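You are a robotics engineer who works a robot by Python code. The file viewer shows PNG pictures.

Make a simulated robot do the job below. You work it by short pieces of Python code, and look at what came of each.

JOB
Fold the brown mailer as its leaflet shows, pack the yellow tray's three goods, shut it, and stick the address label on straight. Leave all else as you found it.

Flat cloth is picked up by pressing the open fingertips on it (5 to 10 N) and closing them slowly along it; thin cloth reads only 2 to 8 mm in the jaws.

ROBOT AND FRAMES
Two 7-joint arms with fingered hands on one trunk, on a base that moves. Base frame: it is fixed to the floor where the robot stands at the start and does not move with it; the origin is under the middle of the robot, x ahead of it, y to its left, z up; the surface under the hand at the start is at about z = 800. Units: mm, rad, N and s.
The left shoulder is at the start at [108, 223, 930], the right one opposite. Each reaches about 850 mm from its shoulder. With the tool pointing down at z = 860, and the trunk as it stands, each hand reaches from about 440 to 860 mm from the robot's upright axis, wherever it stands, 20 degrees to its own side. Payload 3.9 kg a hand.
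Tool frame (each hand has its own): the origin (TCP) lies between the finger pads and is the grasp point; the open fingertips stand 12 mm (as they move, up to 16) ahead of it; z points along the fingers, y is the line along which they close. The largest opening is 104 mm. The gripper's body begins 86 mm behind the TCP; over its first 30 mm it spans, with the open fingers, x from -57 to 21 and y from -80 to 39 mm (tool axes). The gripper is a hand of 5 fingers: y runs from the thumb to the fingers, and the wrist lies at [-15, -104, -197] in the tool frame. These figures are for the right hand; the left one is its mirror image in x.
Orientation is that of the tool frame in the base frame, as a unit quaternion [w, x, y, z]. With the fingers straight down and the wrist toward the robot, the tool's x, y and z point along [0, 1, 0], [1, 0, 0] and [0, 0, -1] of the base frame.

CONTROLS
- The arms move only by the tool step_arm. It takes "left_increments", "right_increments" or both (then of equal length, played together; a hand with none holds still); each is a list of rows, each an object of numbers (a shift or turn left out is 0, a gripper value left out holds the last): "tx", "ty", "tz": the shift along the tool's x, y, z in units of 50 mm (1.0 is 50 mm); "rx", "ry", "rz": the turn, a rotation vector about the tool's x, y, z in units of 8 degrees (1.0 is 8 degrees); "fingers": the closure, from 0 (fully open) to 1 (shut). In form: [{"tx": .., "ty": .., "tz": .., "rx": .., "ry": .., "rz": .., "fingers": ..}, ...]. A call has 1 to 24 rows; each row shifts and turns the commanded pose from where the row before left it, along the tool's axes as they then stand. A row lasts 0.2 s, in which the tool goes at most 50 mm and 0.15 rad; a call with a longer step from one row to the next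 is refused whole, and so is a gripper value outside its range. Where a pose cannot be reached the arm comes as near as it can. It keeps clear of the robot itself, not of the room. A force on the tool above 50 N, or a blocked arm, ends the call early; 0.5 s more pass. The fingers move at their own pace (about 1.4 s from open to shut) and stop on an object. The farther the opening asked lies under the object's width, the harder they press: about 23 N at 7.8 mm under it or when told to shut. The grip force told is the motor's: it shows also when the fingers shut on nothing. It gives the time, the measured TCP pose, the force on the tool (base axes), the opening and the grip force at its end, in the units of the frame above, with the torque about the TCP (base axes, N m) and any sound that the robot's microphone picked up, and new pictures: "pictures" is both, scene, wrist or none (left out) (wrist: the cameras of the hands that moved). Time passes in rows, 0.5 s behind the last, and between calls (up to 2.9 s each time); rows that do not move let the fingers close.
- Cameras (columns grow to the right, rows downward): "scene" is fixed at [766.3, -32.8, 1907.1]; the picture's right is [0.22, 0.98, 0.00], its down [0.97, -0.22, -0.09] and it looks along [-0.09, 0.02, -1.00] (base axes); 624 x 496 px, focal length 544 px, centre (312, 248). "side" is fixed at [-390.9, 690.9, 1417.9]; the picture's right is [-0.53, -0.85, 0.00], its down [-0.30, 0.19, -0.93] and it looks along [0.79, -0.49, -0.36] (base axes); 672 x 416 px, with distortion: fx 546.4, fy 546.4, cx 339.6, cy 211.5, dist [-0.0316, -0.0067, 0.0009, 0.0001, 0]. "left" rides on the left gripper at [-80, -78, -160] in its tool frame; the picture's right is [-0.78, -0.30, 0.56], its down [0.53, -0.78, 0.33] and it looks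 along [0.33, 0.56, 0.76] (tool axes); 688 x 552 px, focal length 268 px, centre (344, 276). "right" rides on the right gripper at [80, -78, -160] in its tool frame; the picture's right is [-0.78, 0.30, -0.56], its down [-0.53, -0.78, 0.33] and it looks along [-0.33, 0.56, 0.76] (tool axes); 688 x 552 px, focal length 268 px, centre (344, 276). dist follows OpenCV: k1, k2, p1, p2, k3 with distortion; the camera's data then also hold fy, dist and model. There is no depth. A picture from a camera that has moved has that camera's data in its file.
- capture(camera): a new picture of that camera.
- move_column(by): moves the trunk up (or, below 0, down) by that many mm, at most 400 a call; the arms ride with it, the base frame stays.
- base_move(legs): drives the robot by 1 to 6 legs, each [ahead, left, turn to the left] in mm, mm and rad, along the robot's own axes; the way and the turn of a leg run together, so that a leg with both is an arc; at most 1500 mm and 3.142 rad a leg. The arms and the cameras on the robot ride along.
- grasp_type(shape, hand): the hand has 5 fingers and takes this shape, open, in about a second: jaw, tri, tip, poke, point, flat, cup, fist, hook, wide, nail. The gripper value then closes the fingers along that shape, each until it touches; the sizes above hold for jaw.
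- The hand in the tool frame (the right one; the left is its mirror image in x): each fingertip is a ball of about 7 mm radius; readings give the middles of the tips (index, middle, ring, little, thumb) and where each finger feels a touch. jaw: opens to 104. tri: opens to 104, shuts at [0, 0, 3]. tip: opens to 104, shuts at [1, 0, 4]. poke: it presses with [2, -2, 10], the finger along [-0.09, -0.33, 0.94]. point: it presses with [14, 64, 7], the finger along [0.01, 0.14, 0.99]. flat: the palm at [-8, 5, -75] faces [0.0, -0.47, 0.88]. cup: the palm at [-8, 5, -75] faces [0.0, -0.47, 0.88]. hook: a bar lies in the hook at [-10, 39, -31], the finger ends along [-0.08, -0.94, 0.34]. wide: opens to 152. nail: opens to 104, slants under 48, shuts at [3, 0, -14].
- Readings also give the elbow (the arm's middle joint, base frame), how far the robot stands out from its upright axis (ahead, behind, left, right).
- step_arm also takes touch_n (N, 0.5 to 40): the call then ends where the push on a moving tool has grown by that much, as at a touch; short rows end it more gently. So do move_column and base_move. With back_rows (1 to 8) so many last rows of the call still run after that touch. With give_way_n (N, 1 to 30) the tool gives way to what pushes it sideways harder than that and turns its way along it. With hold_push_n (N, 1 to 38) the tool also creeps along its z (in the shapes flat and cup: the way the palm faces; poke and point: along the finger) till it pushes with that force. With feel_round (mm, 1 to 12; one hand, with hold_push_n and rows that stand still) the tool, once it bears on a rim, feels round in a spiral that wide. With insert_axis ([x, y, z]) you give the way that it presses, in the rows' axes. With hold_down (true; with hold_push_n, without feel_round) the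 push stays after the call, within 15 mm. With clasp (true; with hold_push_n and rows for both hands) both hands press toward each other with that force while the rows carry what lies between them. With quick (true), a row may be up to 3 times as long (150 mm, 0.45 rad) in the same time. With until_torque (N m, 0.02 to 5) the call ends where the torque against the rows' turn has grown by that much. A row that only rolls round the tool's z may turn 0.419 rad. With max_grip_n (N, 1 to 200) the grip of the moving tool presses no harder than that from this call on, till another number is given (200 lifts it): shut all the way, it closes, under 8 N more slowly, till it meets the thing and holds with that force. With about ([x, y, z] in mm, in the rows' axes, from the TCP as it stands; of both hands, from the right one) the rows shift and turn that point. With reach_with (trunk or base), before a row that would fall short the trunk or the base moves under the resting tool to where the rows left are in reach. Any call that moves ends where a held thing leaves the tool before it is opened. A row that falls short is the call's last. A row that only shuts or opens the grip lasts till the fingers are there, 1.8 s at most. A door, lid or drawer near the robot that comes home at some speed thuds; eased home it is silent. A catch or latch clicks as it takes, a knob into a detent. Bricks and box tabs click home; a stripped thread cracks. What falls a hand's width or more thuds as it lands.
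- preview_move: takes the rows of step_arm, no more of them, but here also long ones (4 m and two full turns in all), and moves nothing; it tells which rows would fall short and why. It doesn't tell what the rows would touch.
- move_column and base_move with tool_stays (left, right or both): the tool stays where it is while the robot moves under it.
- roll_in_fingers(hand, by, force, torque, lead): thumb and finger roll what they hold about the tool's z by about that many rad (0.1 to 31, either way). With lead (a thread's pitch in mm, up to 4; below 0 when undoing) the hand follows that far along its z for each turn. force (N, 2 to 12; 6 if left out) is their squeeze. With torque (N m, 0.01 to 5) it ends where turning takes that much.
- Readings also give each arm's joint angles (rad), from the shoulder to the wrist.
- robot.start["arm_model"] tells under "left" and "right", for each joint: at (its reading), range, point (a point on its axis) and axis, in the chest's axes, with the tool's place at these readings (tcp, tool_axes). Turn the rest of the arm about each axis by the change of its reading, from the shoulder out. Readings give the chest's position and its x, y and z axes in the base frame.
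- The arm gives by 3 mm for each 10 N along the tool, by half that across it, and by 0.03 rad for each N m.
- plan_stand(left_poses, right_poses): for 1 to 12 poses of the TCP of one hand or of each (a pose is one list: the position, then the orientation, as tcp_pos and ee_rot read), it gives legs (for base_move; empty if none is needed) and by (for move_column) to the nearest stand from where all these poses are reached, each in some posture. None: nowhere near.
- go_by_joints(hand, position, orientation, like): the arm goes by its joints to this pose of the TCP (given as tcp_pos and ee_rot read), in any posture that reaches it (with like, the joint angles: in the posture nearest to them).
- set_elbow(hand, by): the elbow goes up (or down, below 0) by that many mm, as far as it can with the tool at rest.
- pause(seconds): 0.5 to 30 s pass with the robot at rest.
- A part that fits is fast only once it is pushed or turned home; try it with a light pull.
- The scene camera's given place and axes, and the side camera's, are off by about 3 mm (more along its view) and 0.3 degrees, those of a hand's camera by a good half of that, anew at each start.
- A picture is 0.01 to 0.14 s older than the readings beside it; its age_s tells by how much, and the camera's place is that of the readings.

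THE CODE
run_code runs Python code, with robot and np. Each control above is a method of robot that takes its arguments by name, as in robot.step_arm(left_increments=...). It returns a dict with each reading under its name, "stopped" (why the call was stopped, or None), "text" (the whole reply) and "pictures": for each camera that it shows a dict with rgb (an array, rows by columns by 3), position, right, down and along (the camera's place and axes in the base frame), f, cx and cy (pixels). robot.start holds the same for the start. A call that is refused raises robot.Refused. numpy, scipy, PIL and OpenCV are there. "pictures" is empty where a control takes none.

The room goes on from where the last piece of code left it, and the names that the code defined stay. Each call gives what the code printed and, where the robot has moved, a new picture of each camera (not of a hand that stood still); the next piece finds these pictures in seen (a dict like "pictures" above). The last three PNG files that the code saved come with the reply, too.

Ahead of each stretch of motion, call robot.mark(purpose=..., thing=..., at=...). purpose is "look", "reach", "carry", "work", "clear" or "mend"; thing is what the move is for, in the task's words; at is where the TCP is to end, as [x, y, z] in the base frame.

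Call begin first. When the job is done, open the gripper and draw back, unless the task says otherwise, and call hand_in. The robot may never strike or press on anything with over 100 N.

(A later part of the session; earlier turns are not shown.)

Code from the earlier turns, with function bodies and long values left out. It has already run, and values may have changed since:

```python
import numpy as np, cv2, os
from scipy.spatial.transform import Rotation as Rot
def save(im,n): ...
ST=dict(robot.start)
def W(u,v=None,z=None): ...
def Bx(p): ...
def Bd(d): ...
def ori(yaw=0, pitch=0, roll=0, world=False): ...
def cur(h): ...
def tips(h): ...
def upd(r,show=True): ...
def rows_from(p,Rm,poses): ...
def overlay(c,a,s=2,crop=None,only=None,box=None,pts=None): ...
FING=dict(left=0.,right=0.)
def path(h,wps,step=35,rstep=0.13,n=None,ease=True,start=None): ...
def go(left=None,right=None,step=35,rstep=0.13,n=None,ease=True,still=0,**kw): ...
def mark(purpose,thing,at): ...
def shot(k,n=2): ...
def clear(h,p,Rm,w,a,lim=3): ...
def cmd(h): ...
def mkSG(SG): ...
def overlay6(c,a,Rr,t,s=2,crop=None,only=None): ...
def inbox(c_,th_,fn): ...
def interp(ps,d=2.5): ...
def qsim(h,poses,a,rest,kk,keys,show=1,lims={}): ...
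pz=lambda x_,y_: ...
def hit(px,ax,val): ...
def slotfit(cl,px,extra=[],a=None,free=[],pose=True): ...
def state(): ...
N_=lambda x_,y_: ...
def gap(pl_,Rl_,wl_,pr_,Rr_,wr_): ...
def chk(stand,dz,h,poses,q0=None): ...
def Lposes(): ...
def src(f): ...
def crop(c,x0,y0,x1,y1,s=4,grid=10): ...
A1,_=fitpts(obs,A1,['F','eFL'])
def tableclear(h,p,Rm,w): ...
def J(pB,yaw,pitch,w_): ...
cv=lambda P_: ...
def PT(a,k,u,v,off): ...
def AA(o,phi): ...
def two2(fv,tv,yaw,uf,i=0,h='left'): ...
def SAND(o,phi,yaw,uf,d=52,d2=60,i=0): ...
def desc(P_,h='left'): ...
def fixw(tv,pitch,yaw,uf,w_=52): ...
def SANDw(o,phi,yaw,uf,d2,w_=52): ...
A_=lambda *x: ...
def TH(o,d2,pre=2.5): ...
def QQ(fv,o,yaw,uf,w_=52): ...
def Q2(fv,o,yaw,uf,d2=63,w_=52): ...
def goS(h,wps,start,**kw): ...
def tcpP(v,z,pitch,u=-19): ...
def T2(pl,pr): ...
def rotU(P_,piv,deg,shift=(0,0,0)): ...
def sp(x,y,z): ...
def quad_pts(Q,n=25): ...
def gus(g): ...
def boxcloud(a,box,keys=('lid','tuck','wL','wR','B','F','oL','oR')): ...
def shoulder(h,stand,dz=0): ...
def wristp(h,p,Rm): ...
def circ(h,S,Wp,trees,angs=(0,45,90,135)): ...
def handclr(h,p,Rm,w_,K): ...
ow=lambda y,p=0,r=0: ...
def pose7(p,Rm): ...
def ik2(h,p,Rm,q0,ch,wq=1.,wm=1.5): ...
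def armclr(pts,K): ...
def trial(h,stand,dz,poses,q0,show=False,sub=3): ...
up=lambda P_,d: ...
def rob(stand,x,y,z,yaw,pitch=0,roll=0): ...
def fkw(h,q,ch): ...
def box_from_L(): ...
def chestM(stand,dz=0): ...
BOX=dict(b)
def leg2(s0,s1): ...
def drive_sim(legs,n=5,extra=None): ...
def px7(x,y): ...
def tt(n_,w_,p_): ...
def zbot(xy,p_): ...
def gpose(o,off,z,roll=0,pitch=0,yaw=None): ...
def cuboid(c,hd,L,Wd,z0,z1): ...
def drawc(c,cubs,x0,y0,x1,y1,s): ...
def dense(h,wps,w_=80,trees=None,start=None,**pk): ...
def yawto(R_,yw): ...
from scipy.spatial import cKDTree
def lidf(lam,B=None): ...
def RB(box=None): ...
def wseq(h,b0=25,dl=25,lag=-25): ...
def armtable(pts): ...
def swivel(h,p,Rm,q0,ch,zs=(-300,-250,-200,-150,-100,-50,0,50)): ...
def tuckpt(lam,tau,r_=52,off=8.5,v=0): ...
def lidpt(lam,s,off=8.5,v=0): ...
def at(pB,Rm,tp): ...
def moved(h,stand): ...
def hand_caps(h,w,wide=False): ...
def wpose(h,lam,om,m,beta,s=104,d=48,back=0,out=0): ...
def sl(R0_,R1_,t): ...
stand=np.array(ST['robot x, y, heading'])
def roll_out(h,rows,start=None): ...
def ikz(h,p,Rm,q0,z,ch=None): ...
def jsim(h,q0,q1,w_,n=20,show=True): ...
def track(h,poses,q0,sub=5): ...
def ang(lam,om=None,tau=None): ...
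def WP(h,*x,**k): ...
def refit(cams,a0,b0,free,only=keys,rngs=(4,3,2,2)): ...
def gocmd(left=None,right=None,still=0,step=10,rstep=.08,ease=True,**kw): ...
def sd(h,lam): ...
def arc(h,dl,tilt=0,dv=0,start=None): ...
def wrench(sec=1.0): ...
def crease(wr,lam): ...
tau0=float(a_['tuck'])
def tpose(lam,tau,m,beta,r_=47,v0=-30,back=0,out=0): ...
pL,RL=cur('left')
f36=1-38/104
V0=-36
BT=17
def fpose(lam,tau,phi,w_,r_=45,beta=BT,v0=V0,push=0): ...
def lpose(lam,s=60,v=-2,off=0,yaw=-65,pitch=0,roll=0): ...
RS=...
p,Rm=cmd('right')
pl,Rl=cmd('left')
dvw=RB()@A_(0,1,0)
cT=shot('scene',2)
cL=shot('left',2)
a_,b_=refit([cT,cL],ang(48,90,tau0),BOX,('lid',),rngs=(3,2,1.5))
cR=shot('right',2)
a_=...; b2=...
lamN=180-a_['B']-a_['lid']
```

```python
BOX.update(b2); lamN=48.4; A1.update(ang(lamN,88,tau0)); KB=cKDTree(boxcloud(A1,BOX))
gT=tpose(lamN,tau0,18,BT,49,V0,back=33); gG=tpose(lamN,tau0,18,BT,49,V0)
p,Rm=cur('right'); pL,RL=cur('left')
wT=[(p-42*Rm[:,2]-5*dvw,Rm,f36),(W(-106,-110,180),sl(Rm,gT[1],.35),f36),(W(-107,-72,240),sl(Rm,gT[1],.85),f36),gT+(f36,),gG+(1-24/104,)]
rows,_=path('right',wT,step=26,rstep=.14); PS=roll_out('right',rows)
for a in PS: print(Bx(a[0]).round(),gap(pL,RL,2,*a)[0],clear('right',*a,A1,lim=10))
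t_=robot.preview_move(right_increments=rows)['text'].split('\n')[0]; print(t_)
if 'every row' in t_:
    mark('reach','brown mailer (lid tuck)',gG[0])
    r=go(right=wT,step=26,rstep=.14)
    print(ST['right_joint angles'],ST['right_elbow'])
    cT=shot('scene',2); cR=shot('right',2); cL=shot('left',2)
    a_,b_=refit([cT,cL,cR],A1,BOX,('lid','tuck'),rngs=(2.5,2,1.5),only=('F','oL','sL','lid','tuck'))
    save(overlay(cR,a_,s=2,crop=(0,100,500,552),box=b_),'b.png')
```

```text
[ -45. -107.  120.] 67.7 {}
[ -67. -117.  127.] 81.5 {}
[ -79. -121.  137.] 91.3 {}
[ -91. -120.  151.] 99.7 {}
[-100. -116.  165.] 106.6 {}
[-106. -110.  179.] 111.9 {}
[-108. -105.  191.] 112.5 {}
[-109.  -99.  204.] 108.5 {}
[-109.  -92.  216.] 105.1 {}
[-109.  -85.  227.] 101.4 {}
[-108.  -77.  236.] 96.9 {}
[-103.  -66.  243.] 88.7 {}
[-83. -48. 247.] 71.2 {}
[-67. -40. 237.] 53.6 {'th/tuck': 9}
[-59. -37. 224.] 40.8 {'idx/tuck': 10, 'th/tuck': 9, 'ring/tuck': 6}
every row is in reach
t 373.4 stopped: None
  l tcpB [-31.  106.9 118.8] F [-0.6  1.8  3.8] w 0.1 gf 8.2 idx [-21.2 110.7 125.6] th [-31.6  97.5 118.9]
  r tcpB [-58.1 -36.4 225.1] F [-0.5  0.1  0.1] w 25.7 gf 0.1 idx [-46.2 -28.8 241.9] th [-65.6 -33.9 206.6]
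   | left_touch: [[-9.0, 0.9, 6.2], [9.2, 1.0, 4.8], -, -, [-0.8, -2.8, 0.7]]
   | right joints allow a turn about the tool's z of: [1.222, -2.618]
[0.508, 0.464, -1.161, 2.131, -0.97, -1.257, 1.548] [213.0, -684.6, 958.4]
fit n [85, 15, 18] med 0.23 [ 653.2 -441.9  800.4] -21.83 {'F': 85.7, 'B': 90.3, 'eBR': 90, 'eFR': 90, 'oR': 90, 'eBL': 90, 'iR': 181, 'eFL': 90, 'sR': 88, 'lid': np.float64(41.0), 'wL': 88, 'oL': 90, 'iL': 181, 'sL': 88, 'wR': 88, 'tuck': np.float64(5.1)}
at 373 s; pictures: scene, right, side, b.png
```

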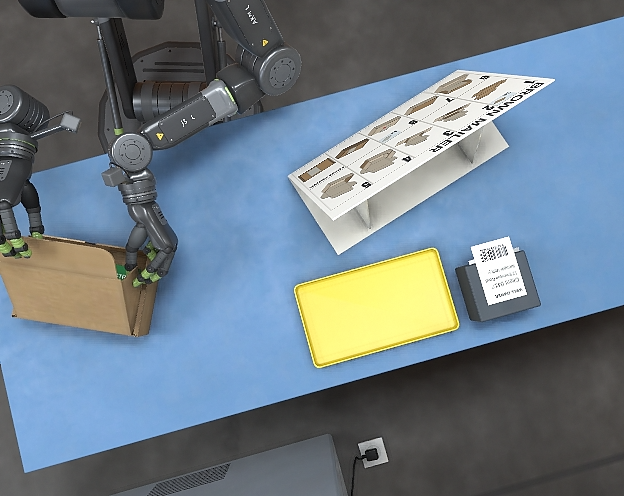

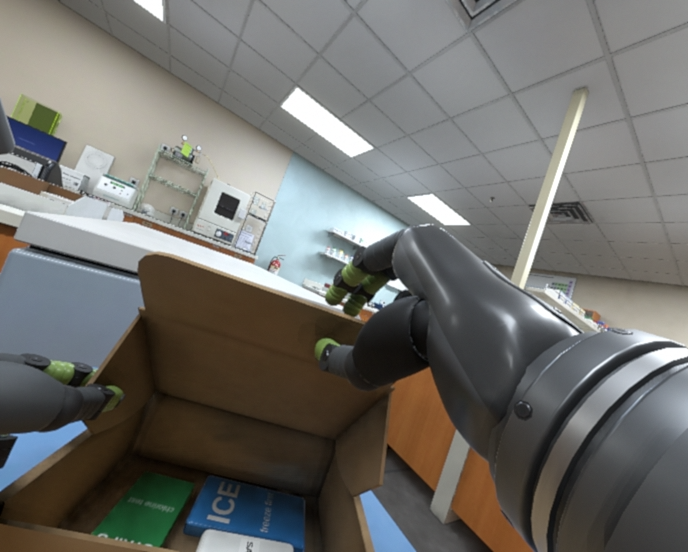

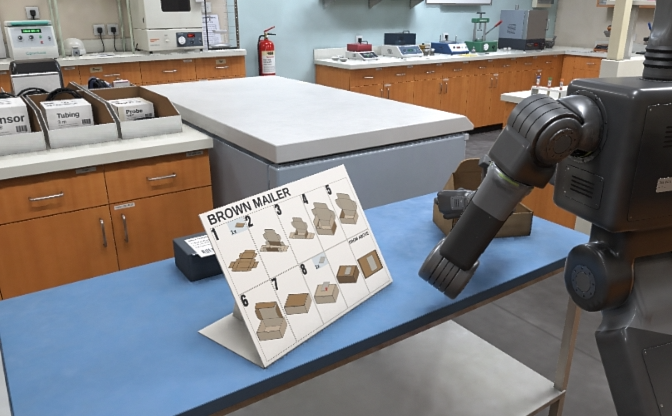

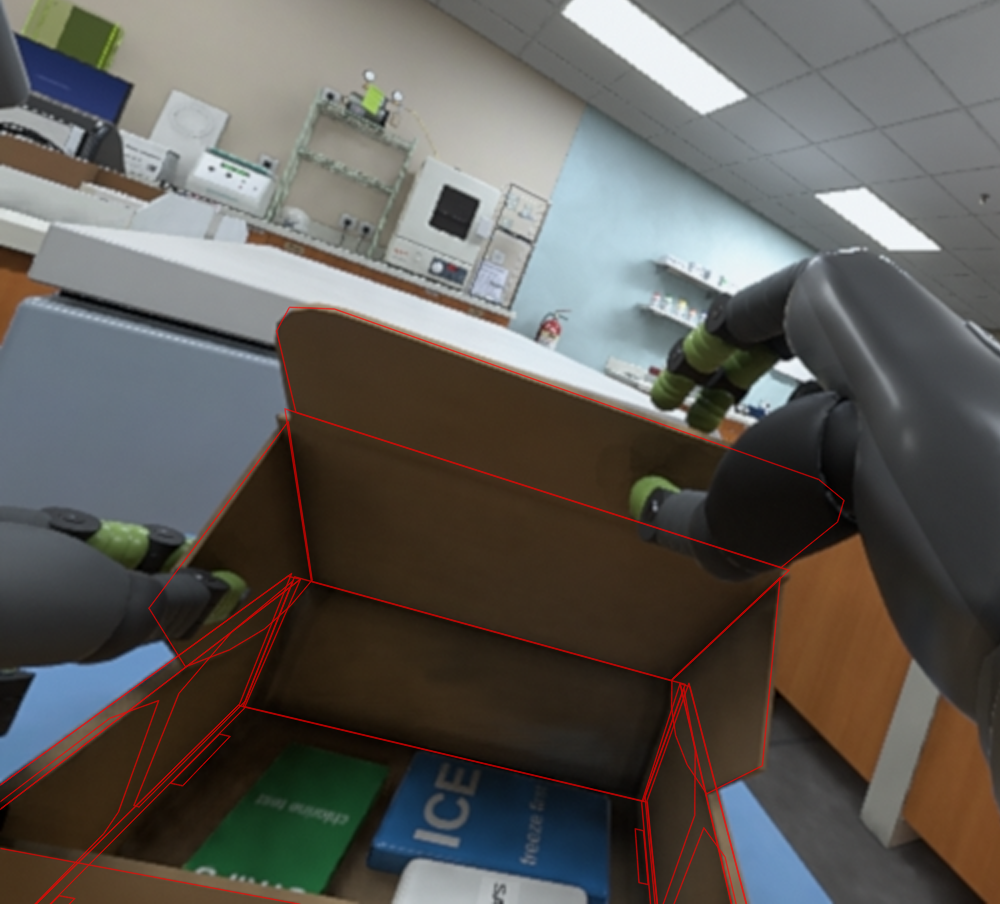

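```python
b_['c']=(b_['c']+BOX['c'])/2; b_['th']=(b_['th']+BOX['th'])/2; BOX.update(b_); lamN=48.6; tau0=3.
gG=tpose(lamN,tau0,18,BT,49,V0)
mark('reach','brown mailer (lid tuck)',gG[0])
r=upd(robot.step_arm(right_increments=rows_from(*cur('right'),[gG+(.88,)])+[{'fingers':1.0},{'tz':0.},{'tz':0.}],max_grip_n=8)); FING['right']=1.0
print(ST['right_fingertips'],Bd(ST['right_moment']))
```

```text
t 375.6 stopped: None
  l tcpB [-31.1 107.3 118.8] F [-0.5  1.2  3.3] w 0.1 gf 8.4 idx [-21.4 111.1 125.6] th [-31.7  97.9 118.9]
  r tcpB [-60.  -37.1 222. ] F [-1.3  0.8 -0.2] w 0.0 gf 8.1 idx [-56.3 -27.8 226.9] th [-61.2 -34.9 213. ]
   | left_mean force: [-0.35, 0.96, 3.85]
   | left_touch: [[-8.7, 0.9, 6.0], [9.0, 1.4, 4.8], -, -, [-0.7, -4.0, 0.6]]
   | right_mean force: [0.07, 0.62, 0.07]
   | right_touch: [[8.7, -0.5, 2.5], [-8.7, -0.7, 2.0], -, -, [0.1, -3.8, 5.3]]
   | right joints allow a turn about the tool's z of: [1.222, -3.84]
[[9.1, 5.2, 3.7], [-9.4, 4.6, 3.6], [-25.3, -7.4, -61.7], [-36.4, -6.6, -68.3], [0.5, -8.6, 3.5]] [-0.00731749  0.01861329  0.03      ]
at 376 s; pictures: scene, right, side
```

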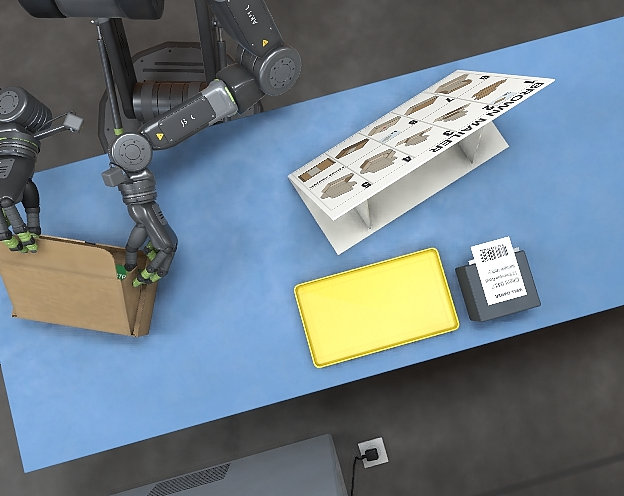

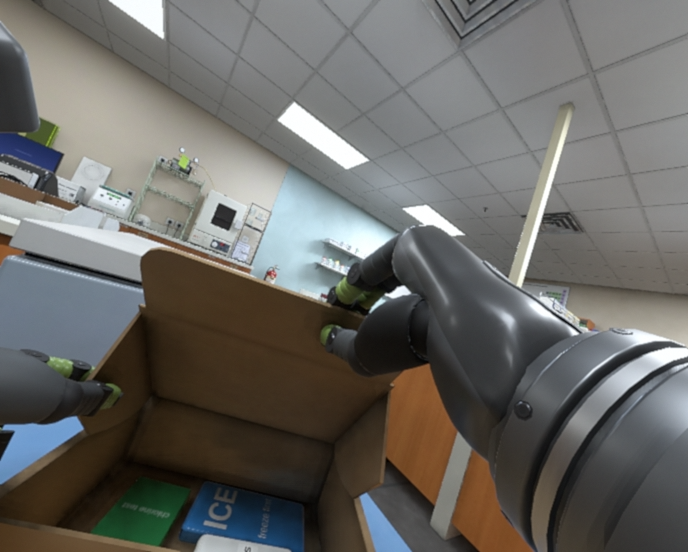

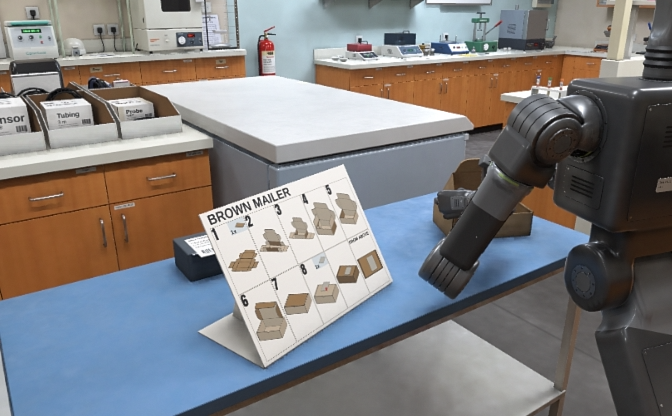

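```python
cT=shot('scene',2); cR=shot('right',2); cL=shot('left',2)
a_,b_=refit([cT,cL,cR],ang(49,88,8),BOX,('lid','tuck'),rngs=(3,2,1.5),only=('F','oL','sL','lid','tuck'))
pL,RL=cur('left')
for tau,m in ((10,16),(20,12),(28,8)):
    g=tpose(48.3,tau,m,BT,49,V0); print(tau,gap(pL,RL,2,*g,3),clear('left',pL,RL,2,ang(48.3,88,tau),lim=14))
LK=dict(yaw=5,pitch=-20,roll=-28)
gl=lpose(48,off=4,v=-8,**LK)
wL=[(pL-44*RL[:,2]+7*dvw,RL,f36),(W(-72,152,150),sl(RL,gl[1],.15),f36),(W(-25,152,200),sl(RL,gl[1],.5),.8),(W(50,75,185),sl(RL,gl[1],.9),1.),gl+(1.,)]
old=FING['left']; FING['left']=f36
rows,_=path('left',wL,step=30,rstep=.14); PS=roll_out('left',rows); FING['left']=old
g=tpose(48,22,11,BT,49,V0)
for a in PS: print(Bx(a[0]).round(),gap(*a,*g,3)[0],clear('left',*a,ang(48.5,87,22),lim=14))
FING['left']=f36; dense('left',wL,w_=30,step=30,rstep=.14); FING['left']=old
print(robot.preview_move(left_increments=rows)['text'].split('\n')[0])
```

```text
fit n [82, 15, 17] med 0.24 [ 653.2 -442.1  800.4] -21.94 {'F': 85.7, 'B': 90.3, 'eBR': 90, 'eFR': 90, 'oR': 90, 'eBL': 90, 'iR': 181, 'eFL': 90, 'sR': 88, 'lid': np.float64(40.9), 'wL': 88, 'oL': 90, 'iL': 181, 'sL': 88, 'wR': 88, 'tuck': np.float64(5.3)}
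10 (np.float64(22.3), 'wrist', 'cam') {'lit/F': 12, 'lit/eFL': 14, 'idx/wL': -2, 'mid/wL': -2, 'thP/wL': 5, 'th/wL': 0, 'lit/oL': 11, 'lit/sL': 12, 'lit/iL': 14}
20 (np.float64(17.3), 'wrist', 'cam') {'lit/F': 12, 'lit/eFL': 14, 'idx/wL': -2, 'mid/wL': -2, 'thP/wL': 5, 'th/wL': 0, 'lit/oL': 11, 'lit/sL': 12, 'lit/iL': 14}
28 (np.float64(20.3), 'wrist', 'cam') {'lit/F': 12, 'lit/eFL': 14, 'idx/wL': -2, 'mid/wL': -2, 'thP/wL': 5, 'th/wL': 0, 'lit/oL': 11, 'lit/sL': 12, 'lit/iL': 14}
[-48. 114. 122.] 20.0 {'th/wL': 12}
[-70. 128. 130.] 32.9 {}
[-74. 143. 140.] 70.8 {}
[-72. 152. 151.] 105.3 {}
[-64. 154. 164.] 134.5 {}
[-53. 154. 180.] 154.3 {}
[-40. 154. 193.] 155.8 {}
[-27. 153. 200.] 157.7 {}
[-14. 147. 200.] 157.7 {}
[  3. 135. 198.] 153.5 {}
[ 21. 117. 195.] 146.9 {}
[ 38.  97. 190.] 140.9 {}
[ 49.  76. 185.] 135.7 {}
[ 55.  55. 176.] 127.4 {}
[ 57.  32. 160.] 115.2 {}
[ 56.   6. 139.] 104.1 {'th/lid': 13}
[ 54.  -7. 128.] 100.3 {'mid/lid': 8, 'thP/lid': 11, 'th/lid': 5}
rows 17 err 0.0
  tree 0 hand ('palm', 177) [ 644. -274.  951.] arm 100 [ 715. -343.  994.]
  tree 1 hand ('th', -4) [ 698. -471.  926.] arm 42 [ 698. -471.  926.]
every row is in reach
at 376 s; pictures: scene, side
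```

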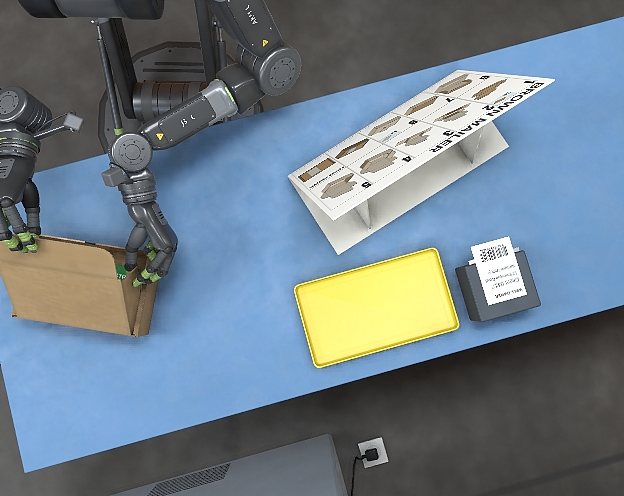

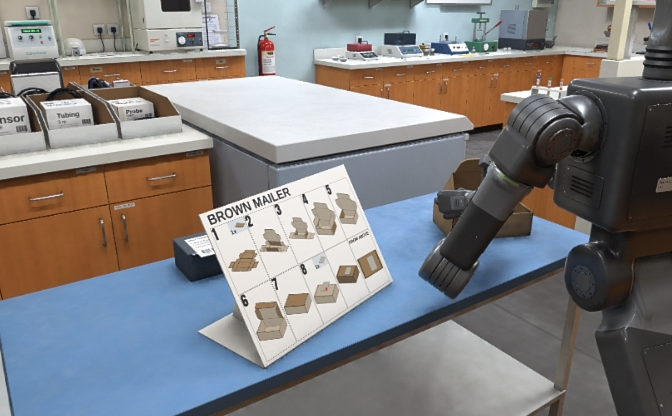

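```python
b_['c']=(b_['c']+BOX['c'])/2; b_['th']=(b_['th']+BOX['th'])/2; BOX.update(b_); dvw=RB()@A_(0,1,0)
pl,Rl=cmd('left'); RL2=Rl@Rot.from_euler('x',-np.radians(16)).as_matrix(); RL1=sl(Rl,RL2,.4)
mark('clear','brown mailer (left wing)',pl-44*RL2[:,2])
r=upd(robot.step_arm(left_increments=[{'fingers':.86}]+rows_from(pl,Rl,[(pl+1*dvw+[0,0,1],RL1,.74),(pl+2*dvw+[0,0,2]-4*Rl[:,2],RL2,f36)]))); FING['left']=f36
print(Bd(ST['right_moment']))
cT=shot('scene',2); cR=shot('right',2); cL=shot('left',2)
a_,b_=refit([cT,cL,cR],ang(50,87,9),BOX,('lid','tuck'),rngs=(4,3,2,1.5),only=('F','oL','sL','lid','tuck','wL','wR')); print(180-a_['B']-a_['lid'])
save(overlay(cR,a_,s=2,crop=(0,100,500,552),box=b_),'b.png')
```

```text
Traceback (most recent call last):
  File "code251", line 4, in <module>
    r=upd(robot.step_arm(left_increments=[{'fingers':.86}]+rows_from(pl,Rl,[(pl+1*dvw+[0,0,1],RL1,.74),(pl+2*dvw+[0,0,2]-4*Rl[:,2],RL2,f36)]))); FING['left']=f36
          ~~~~~~~~~~~~~~^^^^^^^^^^^^^^^^^^^^^^^^^^^^^^^^^^^^^^^^^^^^^^^^^^^^^^^^^^^^^^^^^^^^^^^^^^^^^^^^^^^^^^^^^^^^^^^^^^^^^^^^^^^^^^^^^^^^^^
Refused: row 3 steps farther than a row can; nothing moved
at 376 s; pictures: scene, side
```

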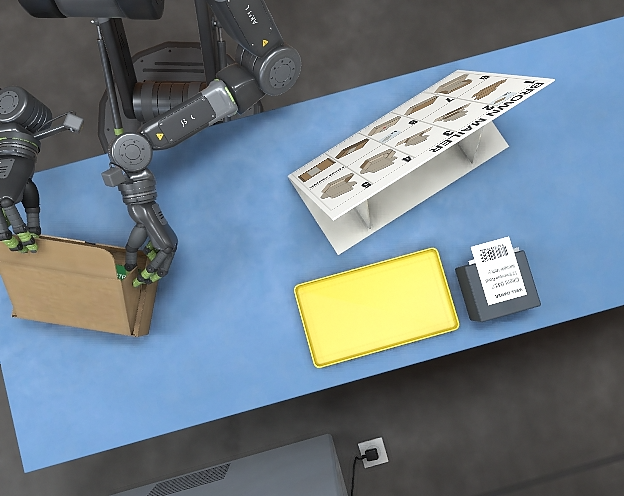

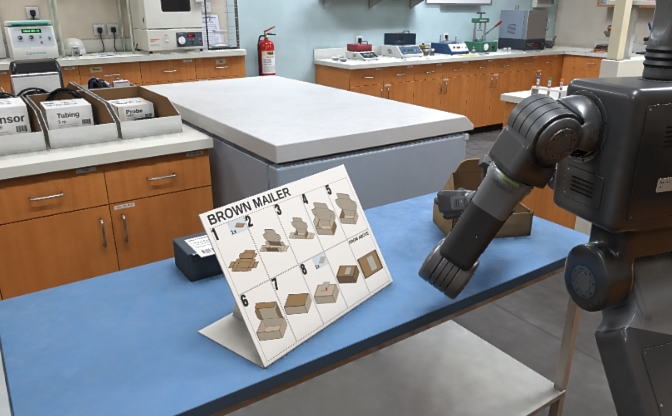

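```python
RL1=sl(Rl,RL2,.5)
mark('clear','brown mailer (left wing)',pl-44*RL2[:,2])
r=upd(robot.step_arm(left_increments=[{'fingers':.86}]+rows_from(pl,Rl,[(pl+1*dvw+[0,0,1],RL1,.74),(pl+2*dvw+[0,0,2]-4*Rl[:,2],RL2,f36)]))); FING['left']=f36
print(Bd(ST['right_moment']))
cT=shot('scene',2); cR=shot('right',2); cL=shot('left',2)
a_,b_=refit([cT,cL,cR],ang(50,87,9),BOX,('lid','tuck'),rngs=(4,3,2,1.5),only=('F','oL','sL','lid','tuck','wL','wR')); print(180-a_['B']-a_['lid'])
save(overlay(cR,a_,s=2,crop=(0,100,500,552),box=b_),'b.png')
```

```text
t 378.2 stopped: None
  l tcpB [-34.6 111.  118.6] F [-0.1  0.2 -0.5] w 36.3 gf 0.1 idx [-26.6 136.8 124.4] th [-32.7  84.4 118.8]
  r tcpB [-59.9 -37.8 222.1] F [-0.  -1.   1.2] w 0.0 gf 8.1 idx [-56.2 -28.5 227. ] th [-61.1 -35.6 213.1]
   | right_touch: [[9.2, -0.6, 2.6], [-9.1, -0.4, 1.9], -, -, [-0.3, -4.3, 4.1]]
   | left joints allow a turn about the tool's z of: [6.283, -1.222]
[ 0.01118784  0.02597753 -0.01      ]
fit n [81, 21, 2] med 0.4 [ 653.  -443.2  800.4] -21.89 {'F': 85.7, 'B': 90.3, 'eBR': 90, 'eFR': 90, 'oR': 90, 'eBL': 90, 'iR': 181, 'eFL': 90, 'sR': 88, 'lid': np.float64(40.6), 'wL': 87, 'oL': 90, 'iL': 181, 'sL': 88, 'wR': 87, 'tuck': np.float64(5.9)}
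49.11510131915292
at 378 s; pictures: scene, left, side, b.png
```

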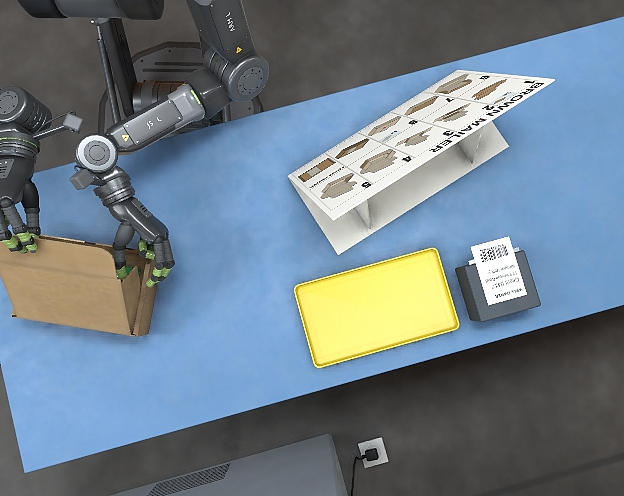

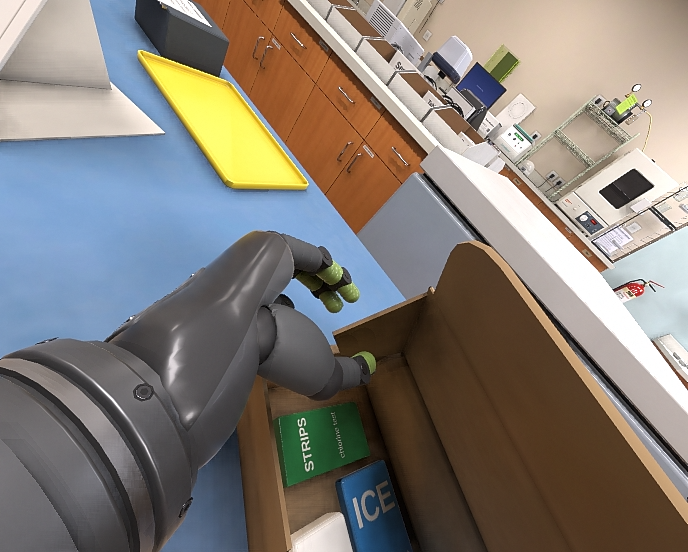

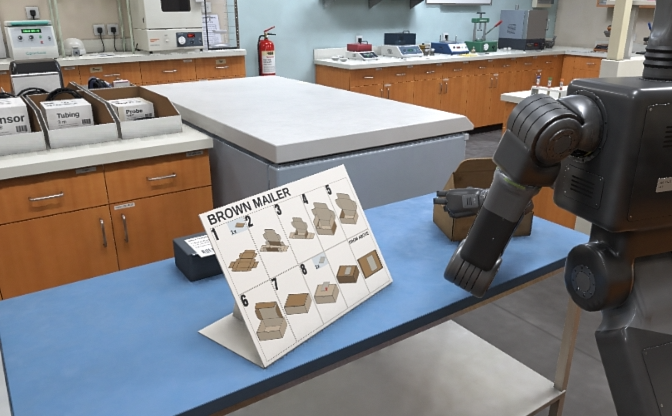

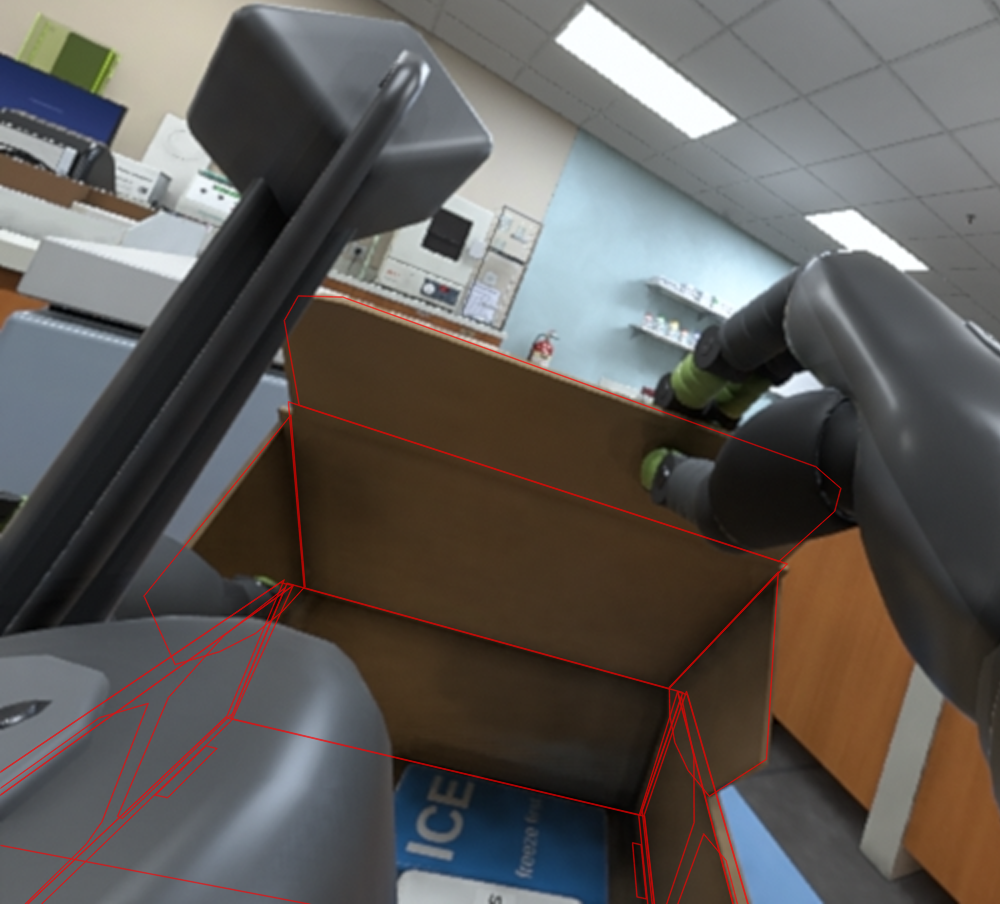

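```python
b_['c']=(b_['c']+BOX['c'])/2; b_['th']=(b_['th']+BOX['th'])/2; BOX.update(b_); dvw=RB()@A_(0,1,0)
pL,RL=cur('left'); pR,RR=cur('right'); print(gap(pL,RL,36,pR,RR,2))
print('L wrist',Bx(pL+RL@A_(15,-104,-197)).round(),'R cam',Bx(pR+RR@A_(85,-86,-171)).round())
RLo=RL@Rot.from_euler('x',np.radians(22)).as_matrix()
gl=lpose(49,off=4,v=-8,**LK)
wL=[(W(-45,116,121),sl(RL,RLo,.7),f36),(W(-66,130,130),RLo,f36),(W(-70,152,152),sl(RLo,gl[1],.15),f36),(W(-25,152,200),sl(RLo,gl[1],.5),.8),(W(50,75,185),sl(RLo,gl[1],.9),1.),gl+(1.,)]
rows,_=path('left',wL,step=30,rstep=.13); PS=roll_out('left',rows)
for a in PS: print(Bx(a[0]).round(),gap(*a,pR,RR,3),clear('left',*a,ang(49,87,8),lim=14))
print(robot.preview_move(left_increments=rows)['text'].split('\n')[0])
```

```text
(np.float64(10.3), 'wrist', 'cam')
L wrist [-231.   20.  174.] R cam [-265.    3.  238.]
[-35. 112. 119.] (np.float64(11.1), 'wrist', 'cam') {'lit/F': 14, 'th/wL': 14}
[-40. 114. 120.] (np.float64(21.8), 'wrist', 'cam') {'th/wL': 12}
[-52. 120. 123.] (np.float64(44.0), 'wrist', 'cam') {'th/wL': 8}
[-68. 136. 135.] (np.float64(76.1), 'wrist', 'cam') {}
[-71. 149. 146.] (np.float64(103.1), 'wrist', 'cam') {}
[-68. 153. 158.] (np.float64(122.8), 'wrist', 'cam') {}
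[-59. 154. 172.] (np.float64(142.7), 'wrist', 'cam') {}
[-48. 154. 186.] (np.float64(158.5), 'th', 'idx') {}
[-36. 154. 196.] (np.float64(158.4), 'th', 'idx') {}
[-24. 152. 200.] (np.float64(159.1), 'th', 'idx') {}
[-11. 145. 199.] (np.float64(157.0), 'th', 'idx') {}
[  5. 132. 197.] (np.float64(151.2), 'th', 'idx') {}
[ 23. 115. 194.] (np.float64(143.5), 'thP', 'idx') {}
[ 39.  96. 190.] (np.float64(136.0), 'thP', 'idx') {}
[ 50.  76. 185.] (np.float64(129.6), 'thP', 'idx') {}
[ 56.  55. 176.] (np.float64(119.4), 'thB', 'idx') {}
[ 58.  32. 160.] (np.float64(106.8), 'thB', 'idx') {}
[ 56.   6. 139.] (np.float64(97.2), 'thB', 'idx') {'th/lid': 13}
[ 55.  -7. 128.] (np.float64(94.7), 'thB', 'idx') {'mid/lid': 9, 'thP/lid': 12, 'th/lid': 5}
every row is in reach
at 378 s; pictures: scene, side
```

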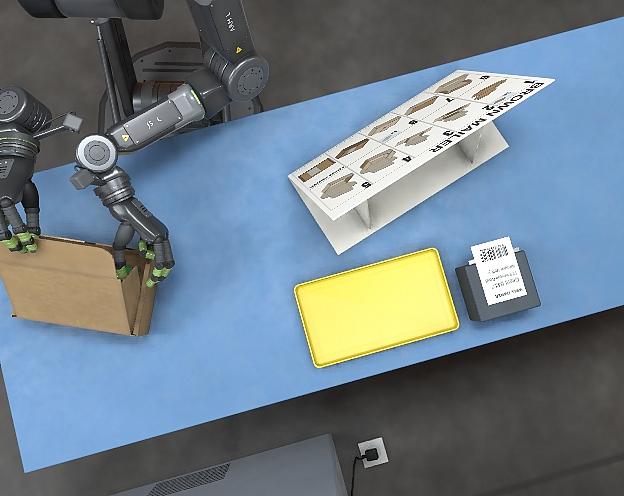

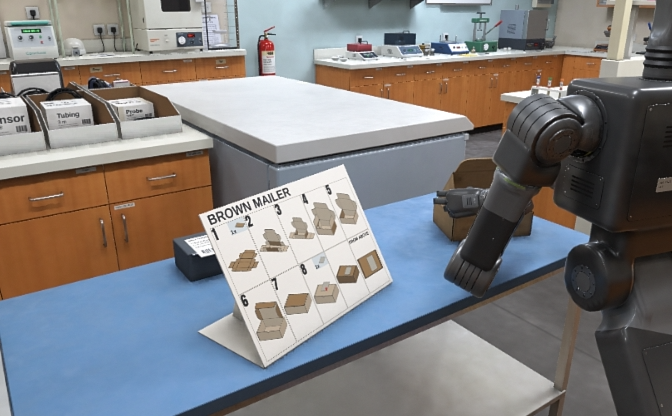

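```python
mark('reach','brown mailer (lid)',gl[0])
r=go(left=wL,step=30,rstep=.13)
print(ST['left_joint angles'],ST['left_elbow'],ST['left_fingertips'])
H,e,n=lidf(49); print([((Bx(t)-H)@e).round(1) for t in tips('left')[[0,1,4]]],[(-(Bx(t)-H)@n).round(1) for t in tips('left')[[0,1,4]]])
cT=shot('scene',2); cR=shot('right',2); cL=shot('left',2)
a_,b_=refit([cT,cR],ang(49,87,6),BOX,('lid','tuck'),rngs=(3,2,1.5),only=('F','oL','sL','lid','tuck','wL','wR')); print(180-a_['B']-a_['lid'])
save(overlay(cR,a_,s=2,crop=(0,100,500,552),box=b_),'b.png'); save(overlay(cL,a_,s=2,crop=(150,100,688,552),box=b_),'c.png')
```

```text
t 383.2 stopped: None
  l tcpB [ 54.5  -5.4 130. ] F [0.1 0.4 0.6] w 0.0 gf 7.8 idx [ 56.6 -15.6 129.9] th [ 49.9  -6.4 129.5]
  r tcpB [-58.7 -37.  222.4] F [-0.5  0.8  1.7] w 0.6 gf 7.6 idx [-53.6 -29.3 227.3] th [-60.5 -35.7 214.1]
   | right_touch: [[7.5, 1.2, 1.7], [-8.8, 1.4, 1.8], -, -, [0.2, -3.3, 4.3]]
   | left joints allow a turn about the tool's z of: [0.873, -1.047]
[1.243, 0.234, -1.234, 1.028, 1.346, -1.07, 0.71] [521.7, -106.3, 1120.2] [[-9.1, 2.8, 4.3], [8.4, 4.2, 3.3], [25.4, -5.7, -65.1], [37.6, -6.4, -69.2], [-0.3, -4.2, 2.3]]
[np.float64(54.6), np.float64(48.6), np.float64(58.8)] [np.float64(21.7), np.float64(16.7), np.float64(16.3)]
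fit n [75, 27] med 0.3 [ 652.5 -441.8  800.4] -21.53 {'F': 85.7, 'B': 90.3, 'eBR': 90, 'eFR': 90, 'oR': 90, 'eBL': 90, 'iR': 181, 'eFL': 90, 'sR': 88, 'lid': np.float64(40.2), 'wL': 87, 'oL': 90, 'iL': 181, 'sL': 88, 'wR': 87, 'tuck': np.float64(6.0)}
49.45236494740171
at 383 s; pictures: scene, left, side, b.png, c.png
```

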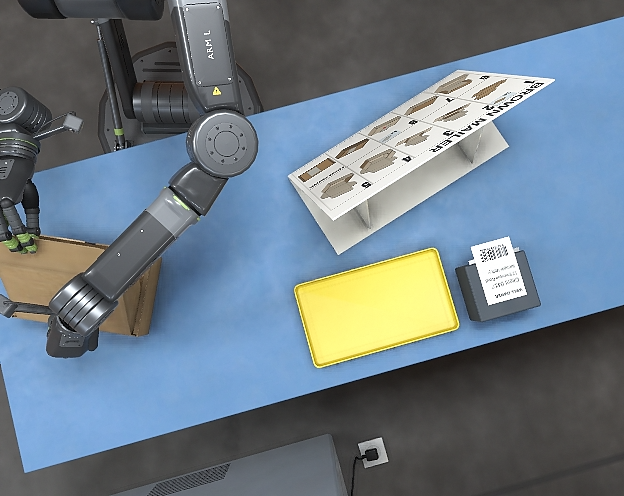

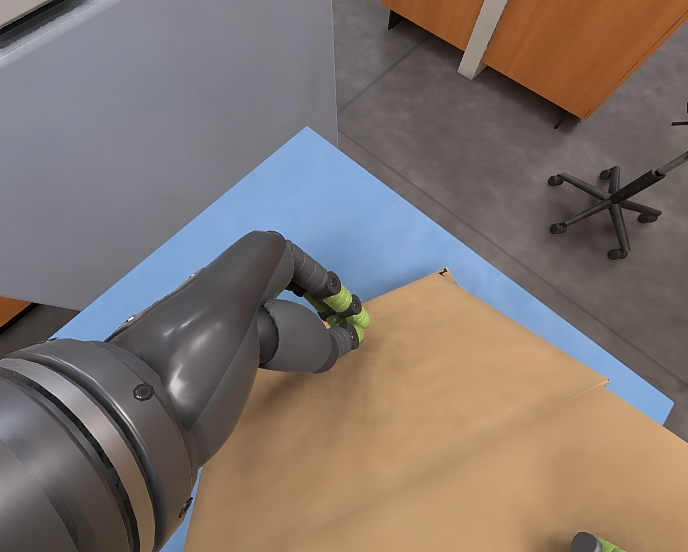

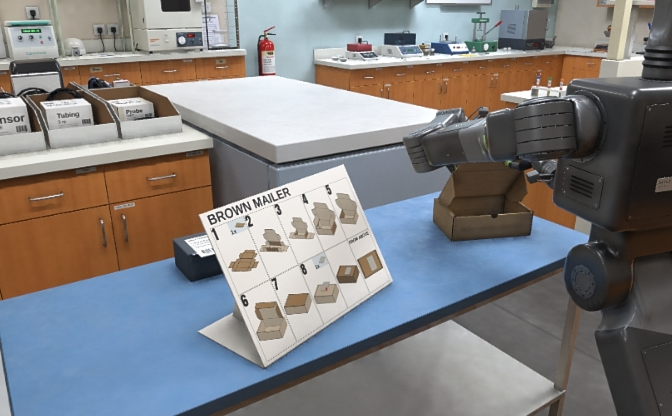

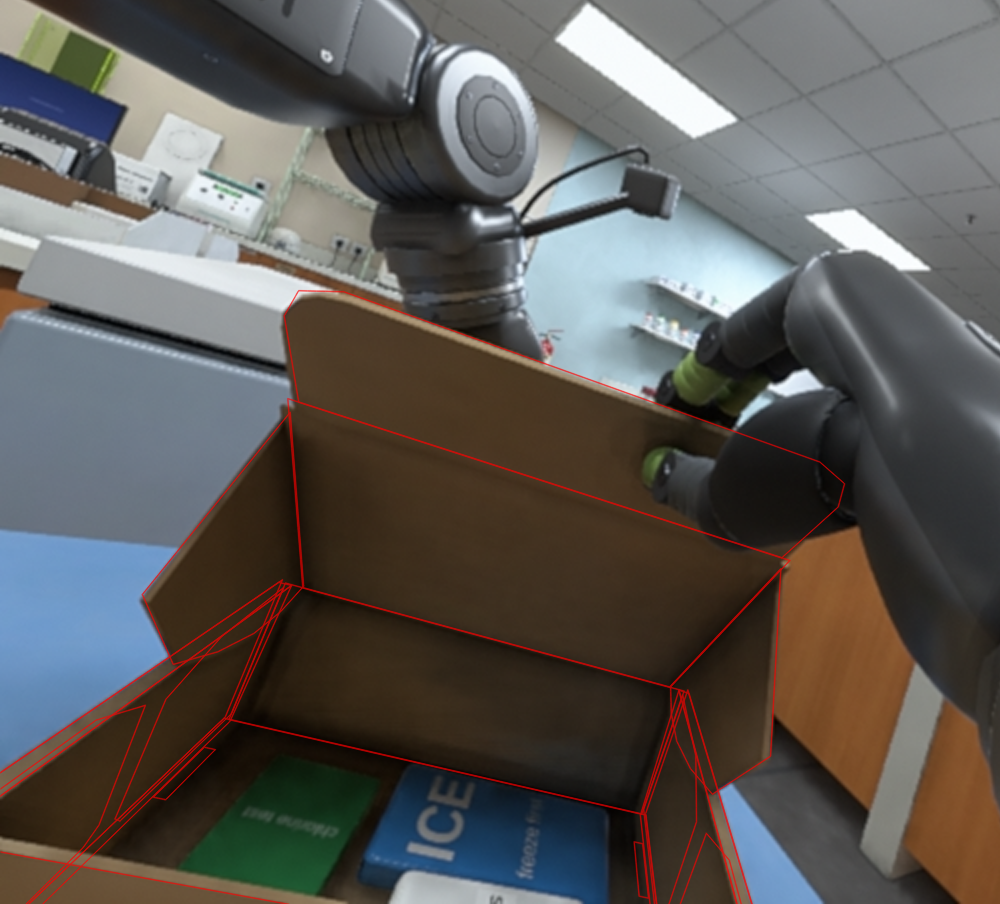

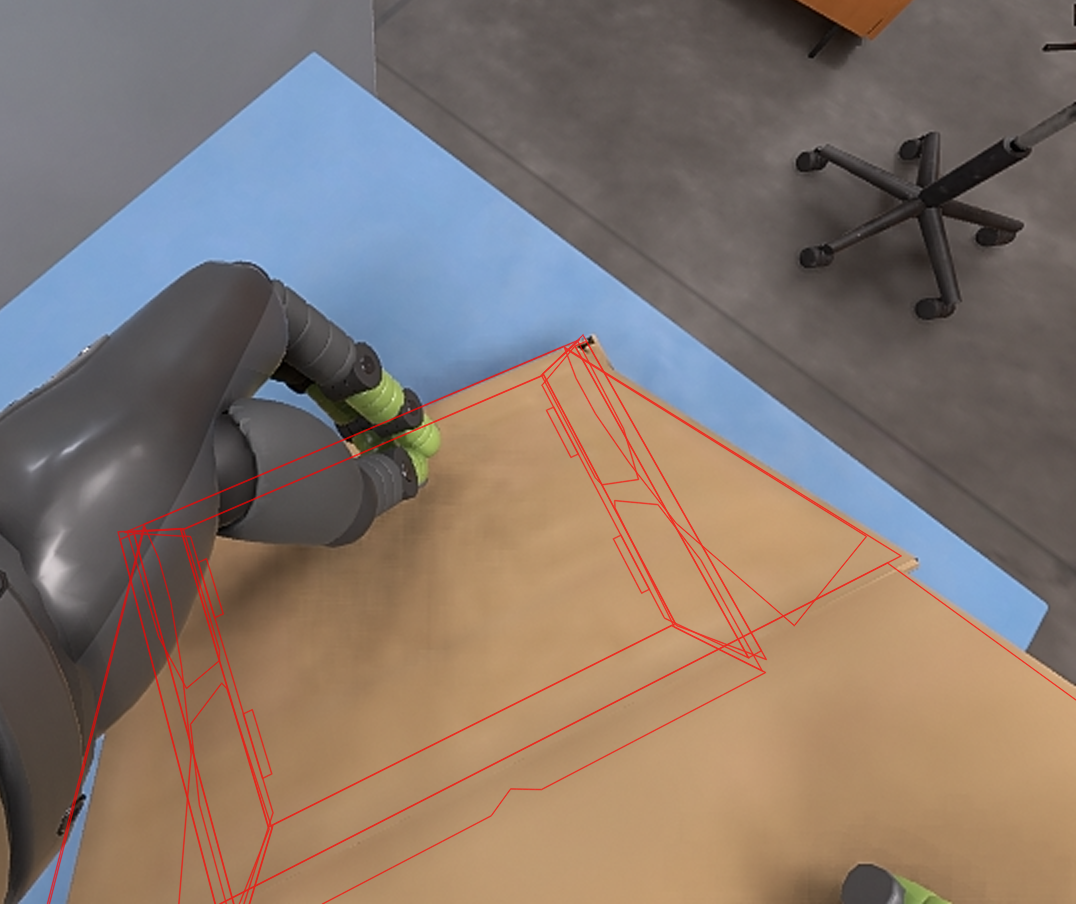

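```python
b_['c']=(b_['c']+BOX['c'])/2; b_['th']=(b_['th']+BOX['th'])/2; BOX.update(b_); dvw=RB()@A_(0,1,0)
TL=np.array(ST['left_fingertips'])[[0,1,4]]
def lpose(lam,s=60,v=-14,off=0,yaw=5,pitch=-20,roll=-28):
    Rm=ori(yaw,pitch,roll); H,e,n=lidf(lam); T_=TL@(RB().T@Rm).T; dn=(T_@n).max()-T_[2]@n
    return W(*(lidpt(lam,s,9+off+dn,v)-T_[2])),Rm
def tstate(lam,P):
    H,e,n=lidf(lam); D=P-(H+149.5*e); return np.hypot(D@e,D@n).round(1),np.degrees(np.arctan2(D@n,D@e)).round(1),P[1].round(1)
pR,RR=cur('right'); rr,tt,vv=tstate(49.3,Bx(pR+RR@A_(0,0,3.3))); print(rr,tt,vv); V0=float(vv)
P5=[tpose(49,20,12,BT,rr,V0,out=-1),tpose(48.7,35,3,BT,rr,V0,out=-2),tpose(48.5,48,-5,BT,rr,V0,out=-2)]
L5=[lpose(49,off=2.5,v=-11),lpose(48.7,off=1),lpose(48.5,off=.5)]
gocmd(left=L5,right=P5,step=7,rstep=.07,preview=True)
mark('work','brown mailer (fold the lid tuck in)',P5[-1][0])
r=gocmd(left=L5,right=P5,step=7,rstep=.07,still=3)
print(Bd(r['right_mean force']).round(1),Bd(r['right_moment']).round(2),Bd(r['left_mean force']).round(1))
cT=shot('scene',2); cR=shot('right',2); cL=shot('left',2); cD=shot('side',2)
a_,b_=refit([cT,cR],ang(48.5,87,47),BOX,('lid','tuck'),rngs=(4,3,2,1.5),only=('F','oL','sL','lid','tuck','wL','wR')); print(180-a_['B']-a_['lid'],Bx(b_['c']).round(1))
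save(overlay(cR,a_,s=2,crop=(0,100,500,552),box=b_),'b.png'); save(overlay(cL,a_,s=2,crop=(150,100,688,552),box=b_),'c.png')
```

```text
47.6 5.1 -36.0
8 every row is in reach
t 385.6 stopped: None
  l tcpB [ 48.2 -13.9 125.3] F [-0.3  0.5 -0.2] w 0.0 gf 7.8 idx [ 50.2 -24.2 125.2] th [ 43.5 -14.9 124.8]
  r tcpB [-73.4 -38.9 185.7] F [-1.2 -0.6  2.1] w 1.1 gf 7.5 idx [-70.7 -29.2 191.2] th [-72.  -38.9 178. ]
   | left_mean force: [0.54, 0.05, 0.04]
   | right_mean force: [-0.98, -0.26, 2.21]
   | right_touch: [[8.6, 2.9, 1.9], [-8.5, 0.5, 2.9], -, -, [0.2, -3.4, 4.1]]
   | left joints allow a turn about the tool's z of: [1.047, -1.047]
   | right joints allow a turn about the tool's z of: [2.269, -4.712]
[-0.8 -0.6  2.2] [0.03 0.06 0.08] [0.5 0.2 0. ]
fit n [94, 0] med 0.15 [ 666.2 -445.5  800.4] -19.11 {'F': 85.7, 'B': 90.3, 'eBR': 90, 'eFR': 90, 'oR': 90, 'eBL': 90, 'iR': 181, 'eFL': 90, 'sR': 88, 'lid': np.float64(52.4), 'wL': 87, 'oL': 90, 'iL': 181, 'sL': 88, 'wR': 87, 'tuck': np.float64(13.4)}
37.305066103921924 [13.6  1.8  0. ]
at 386 s; pictures: scene, right, left, side, b.png, c.png
```

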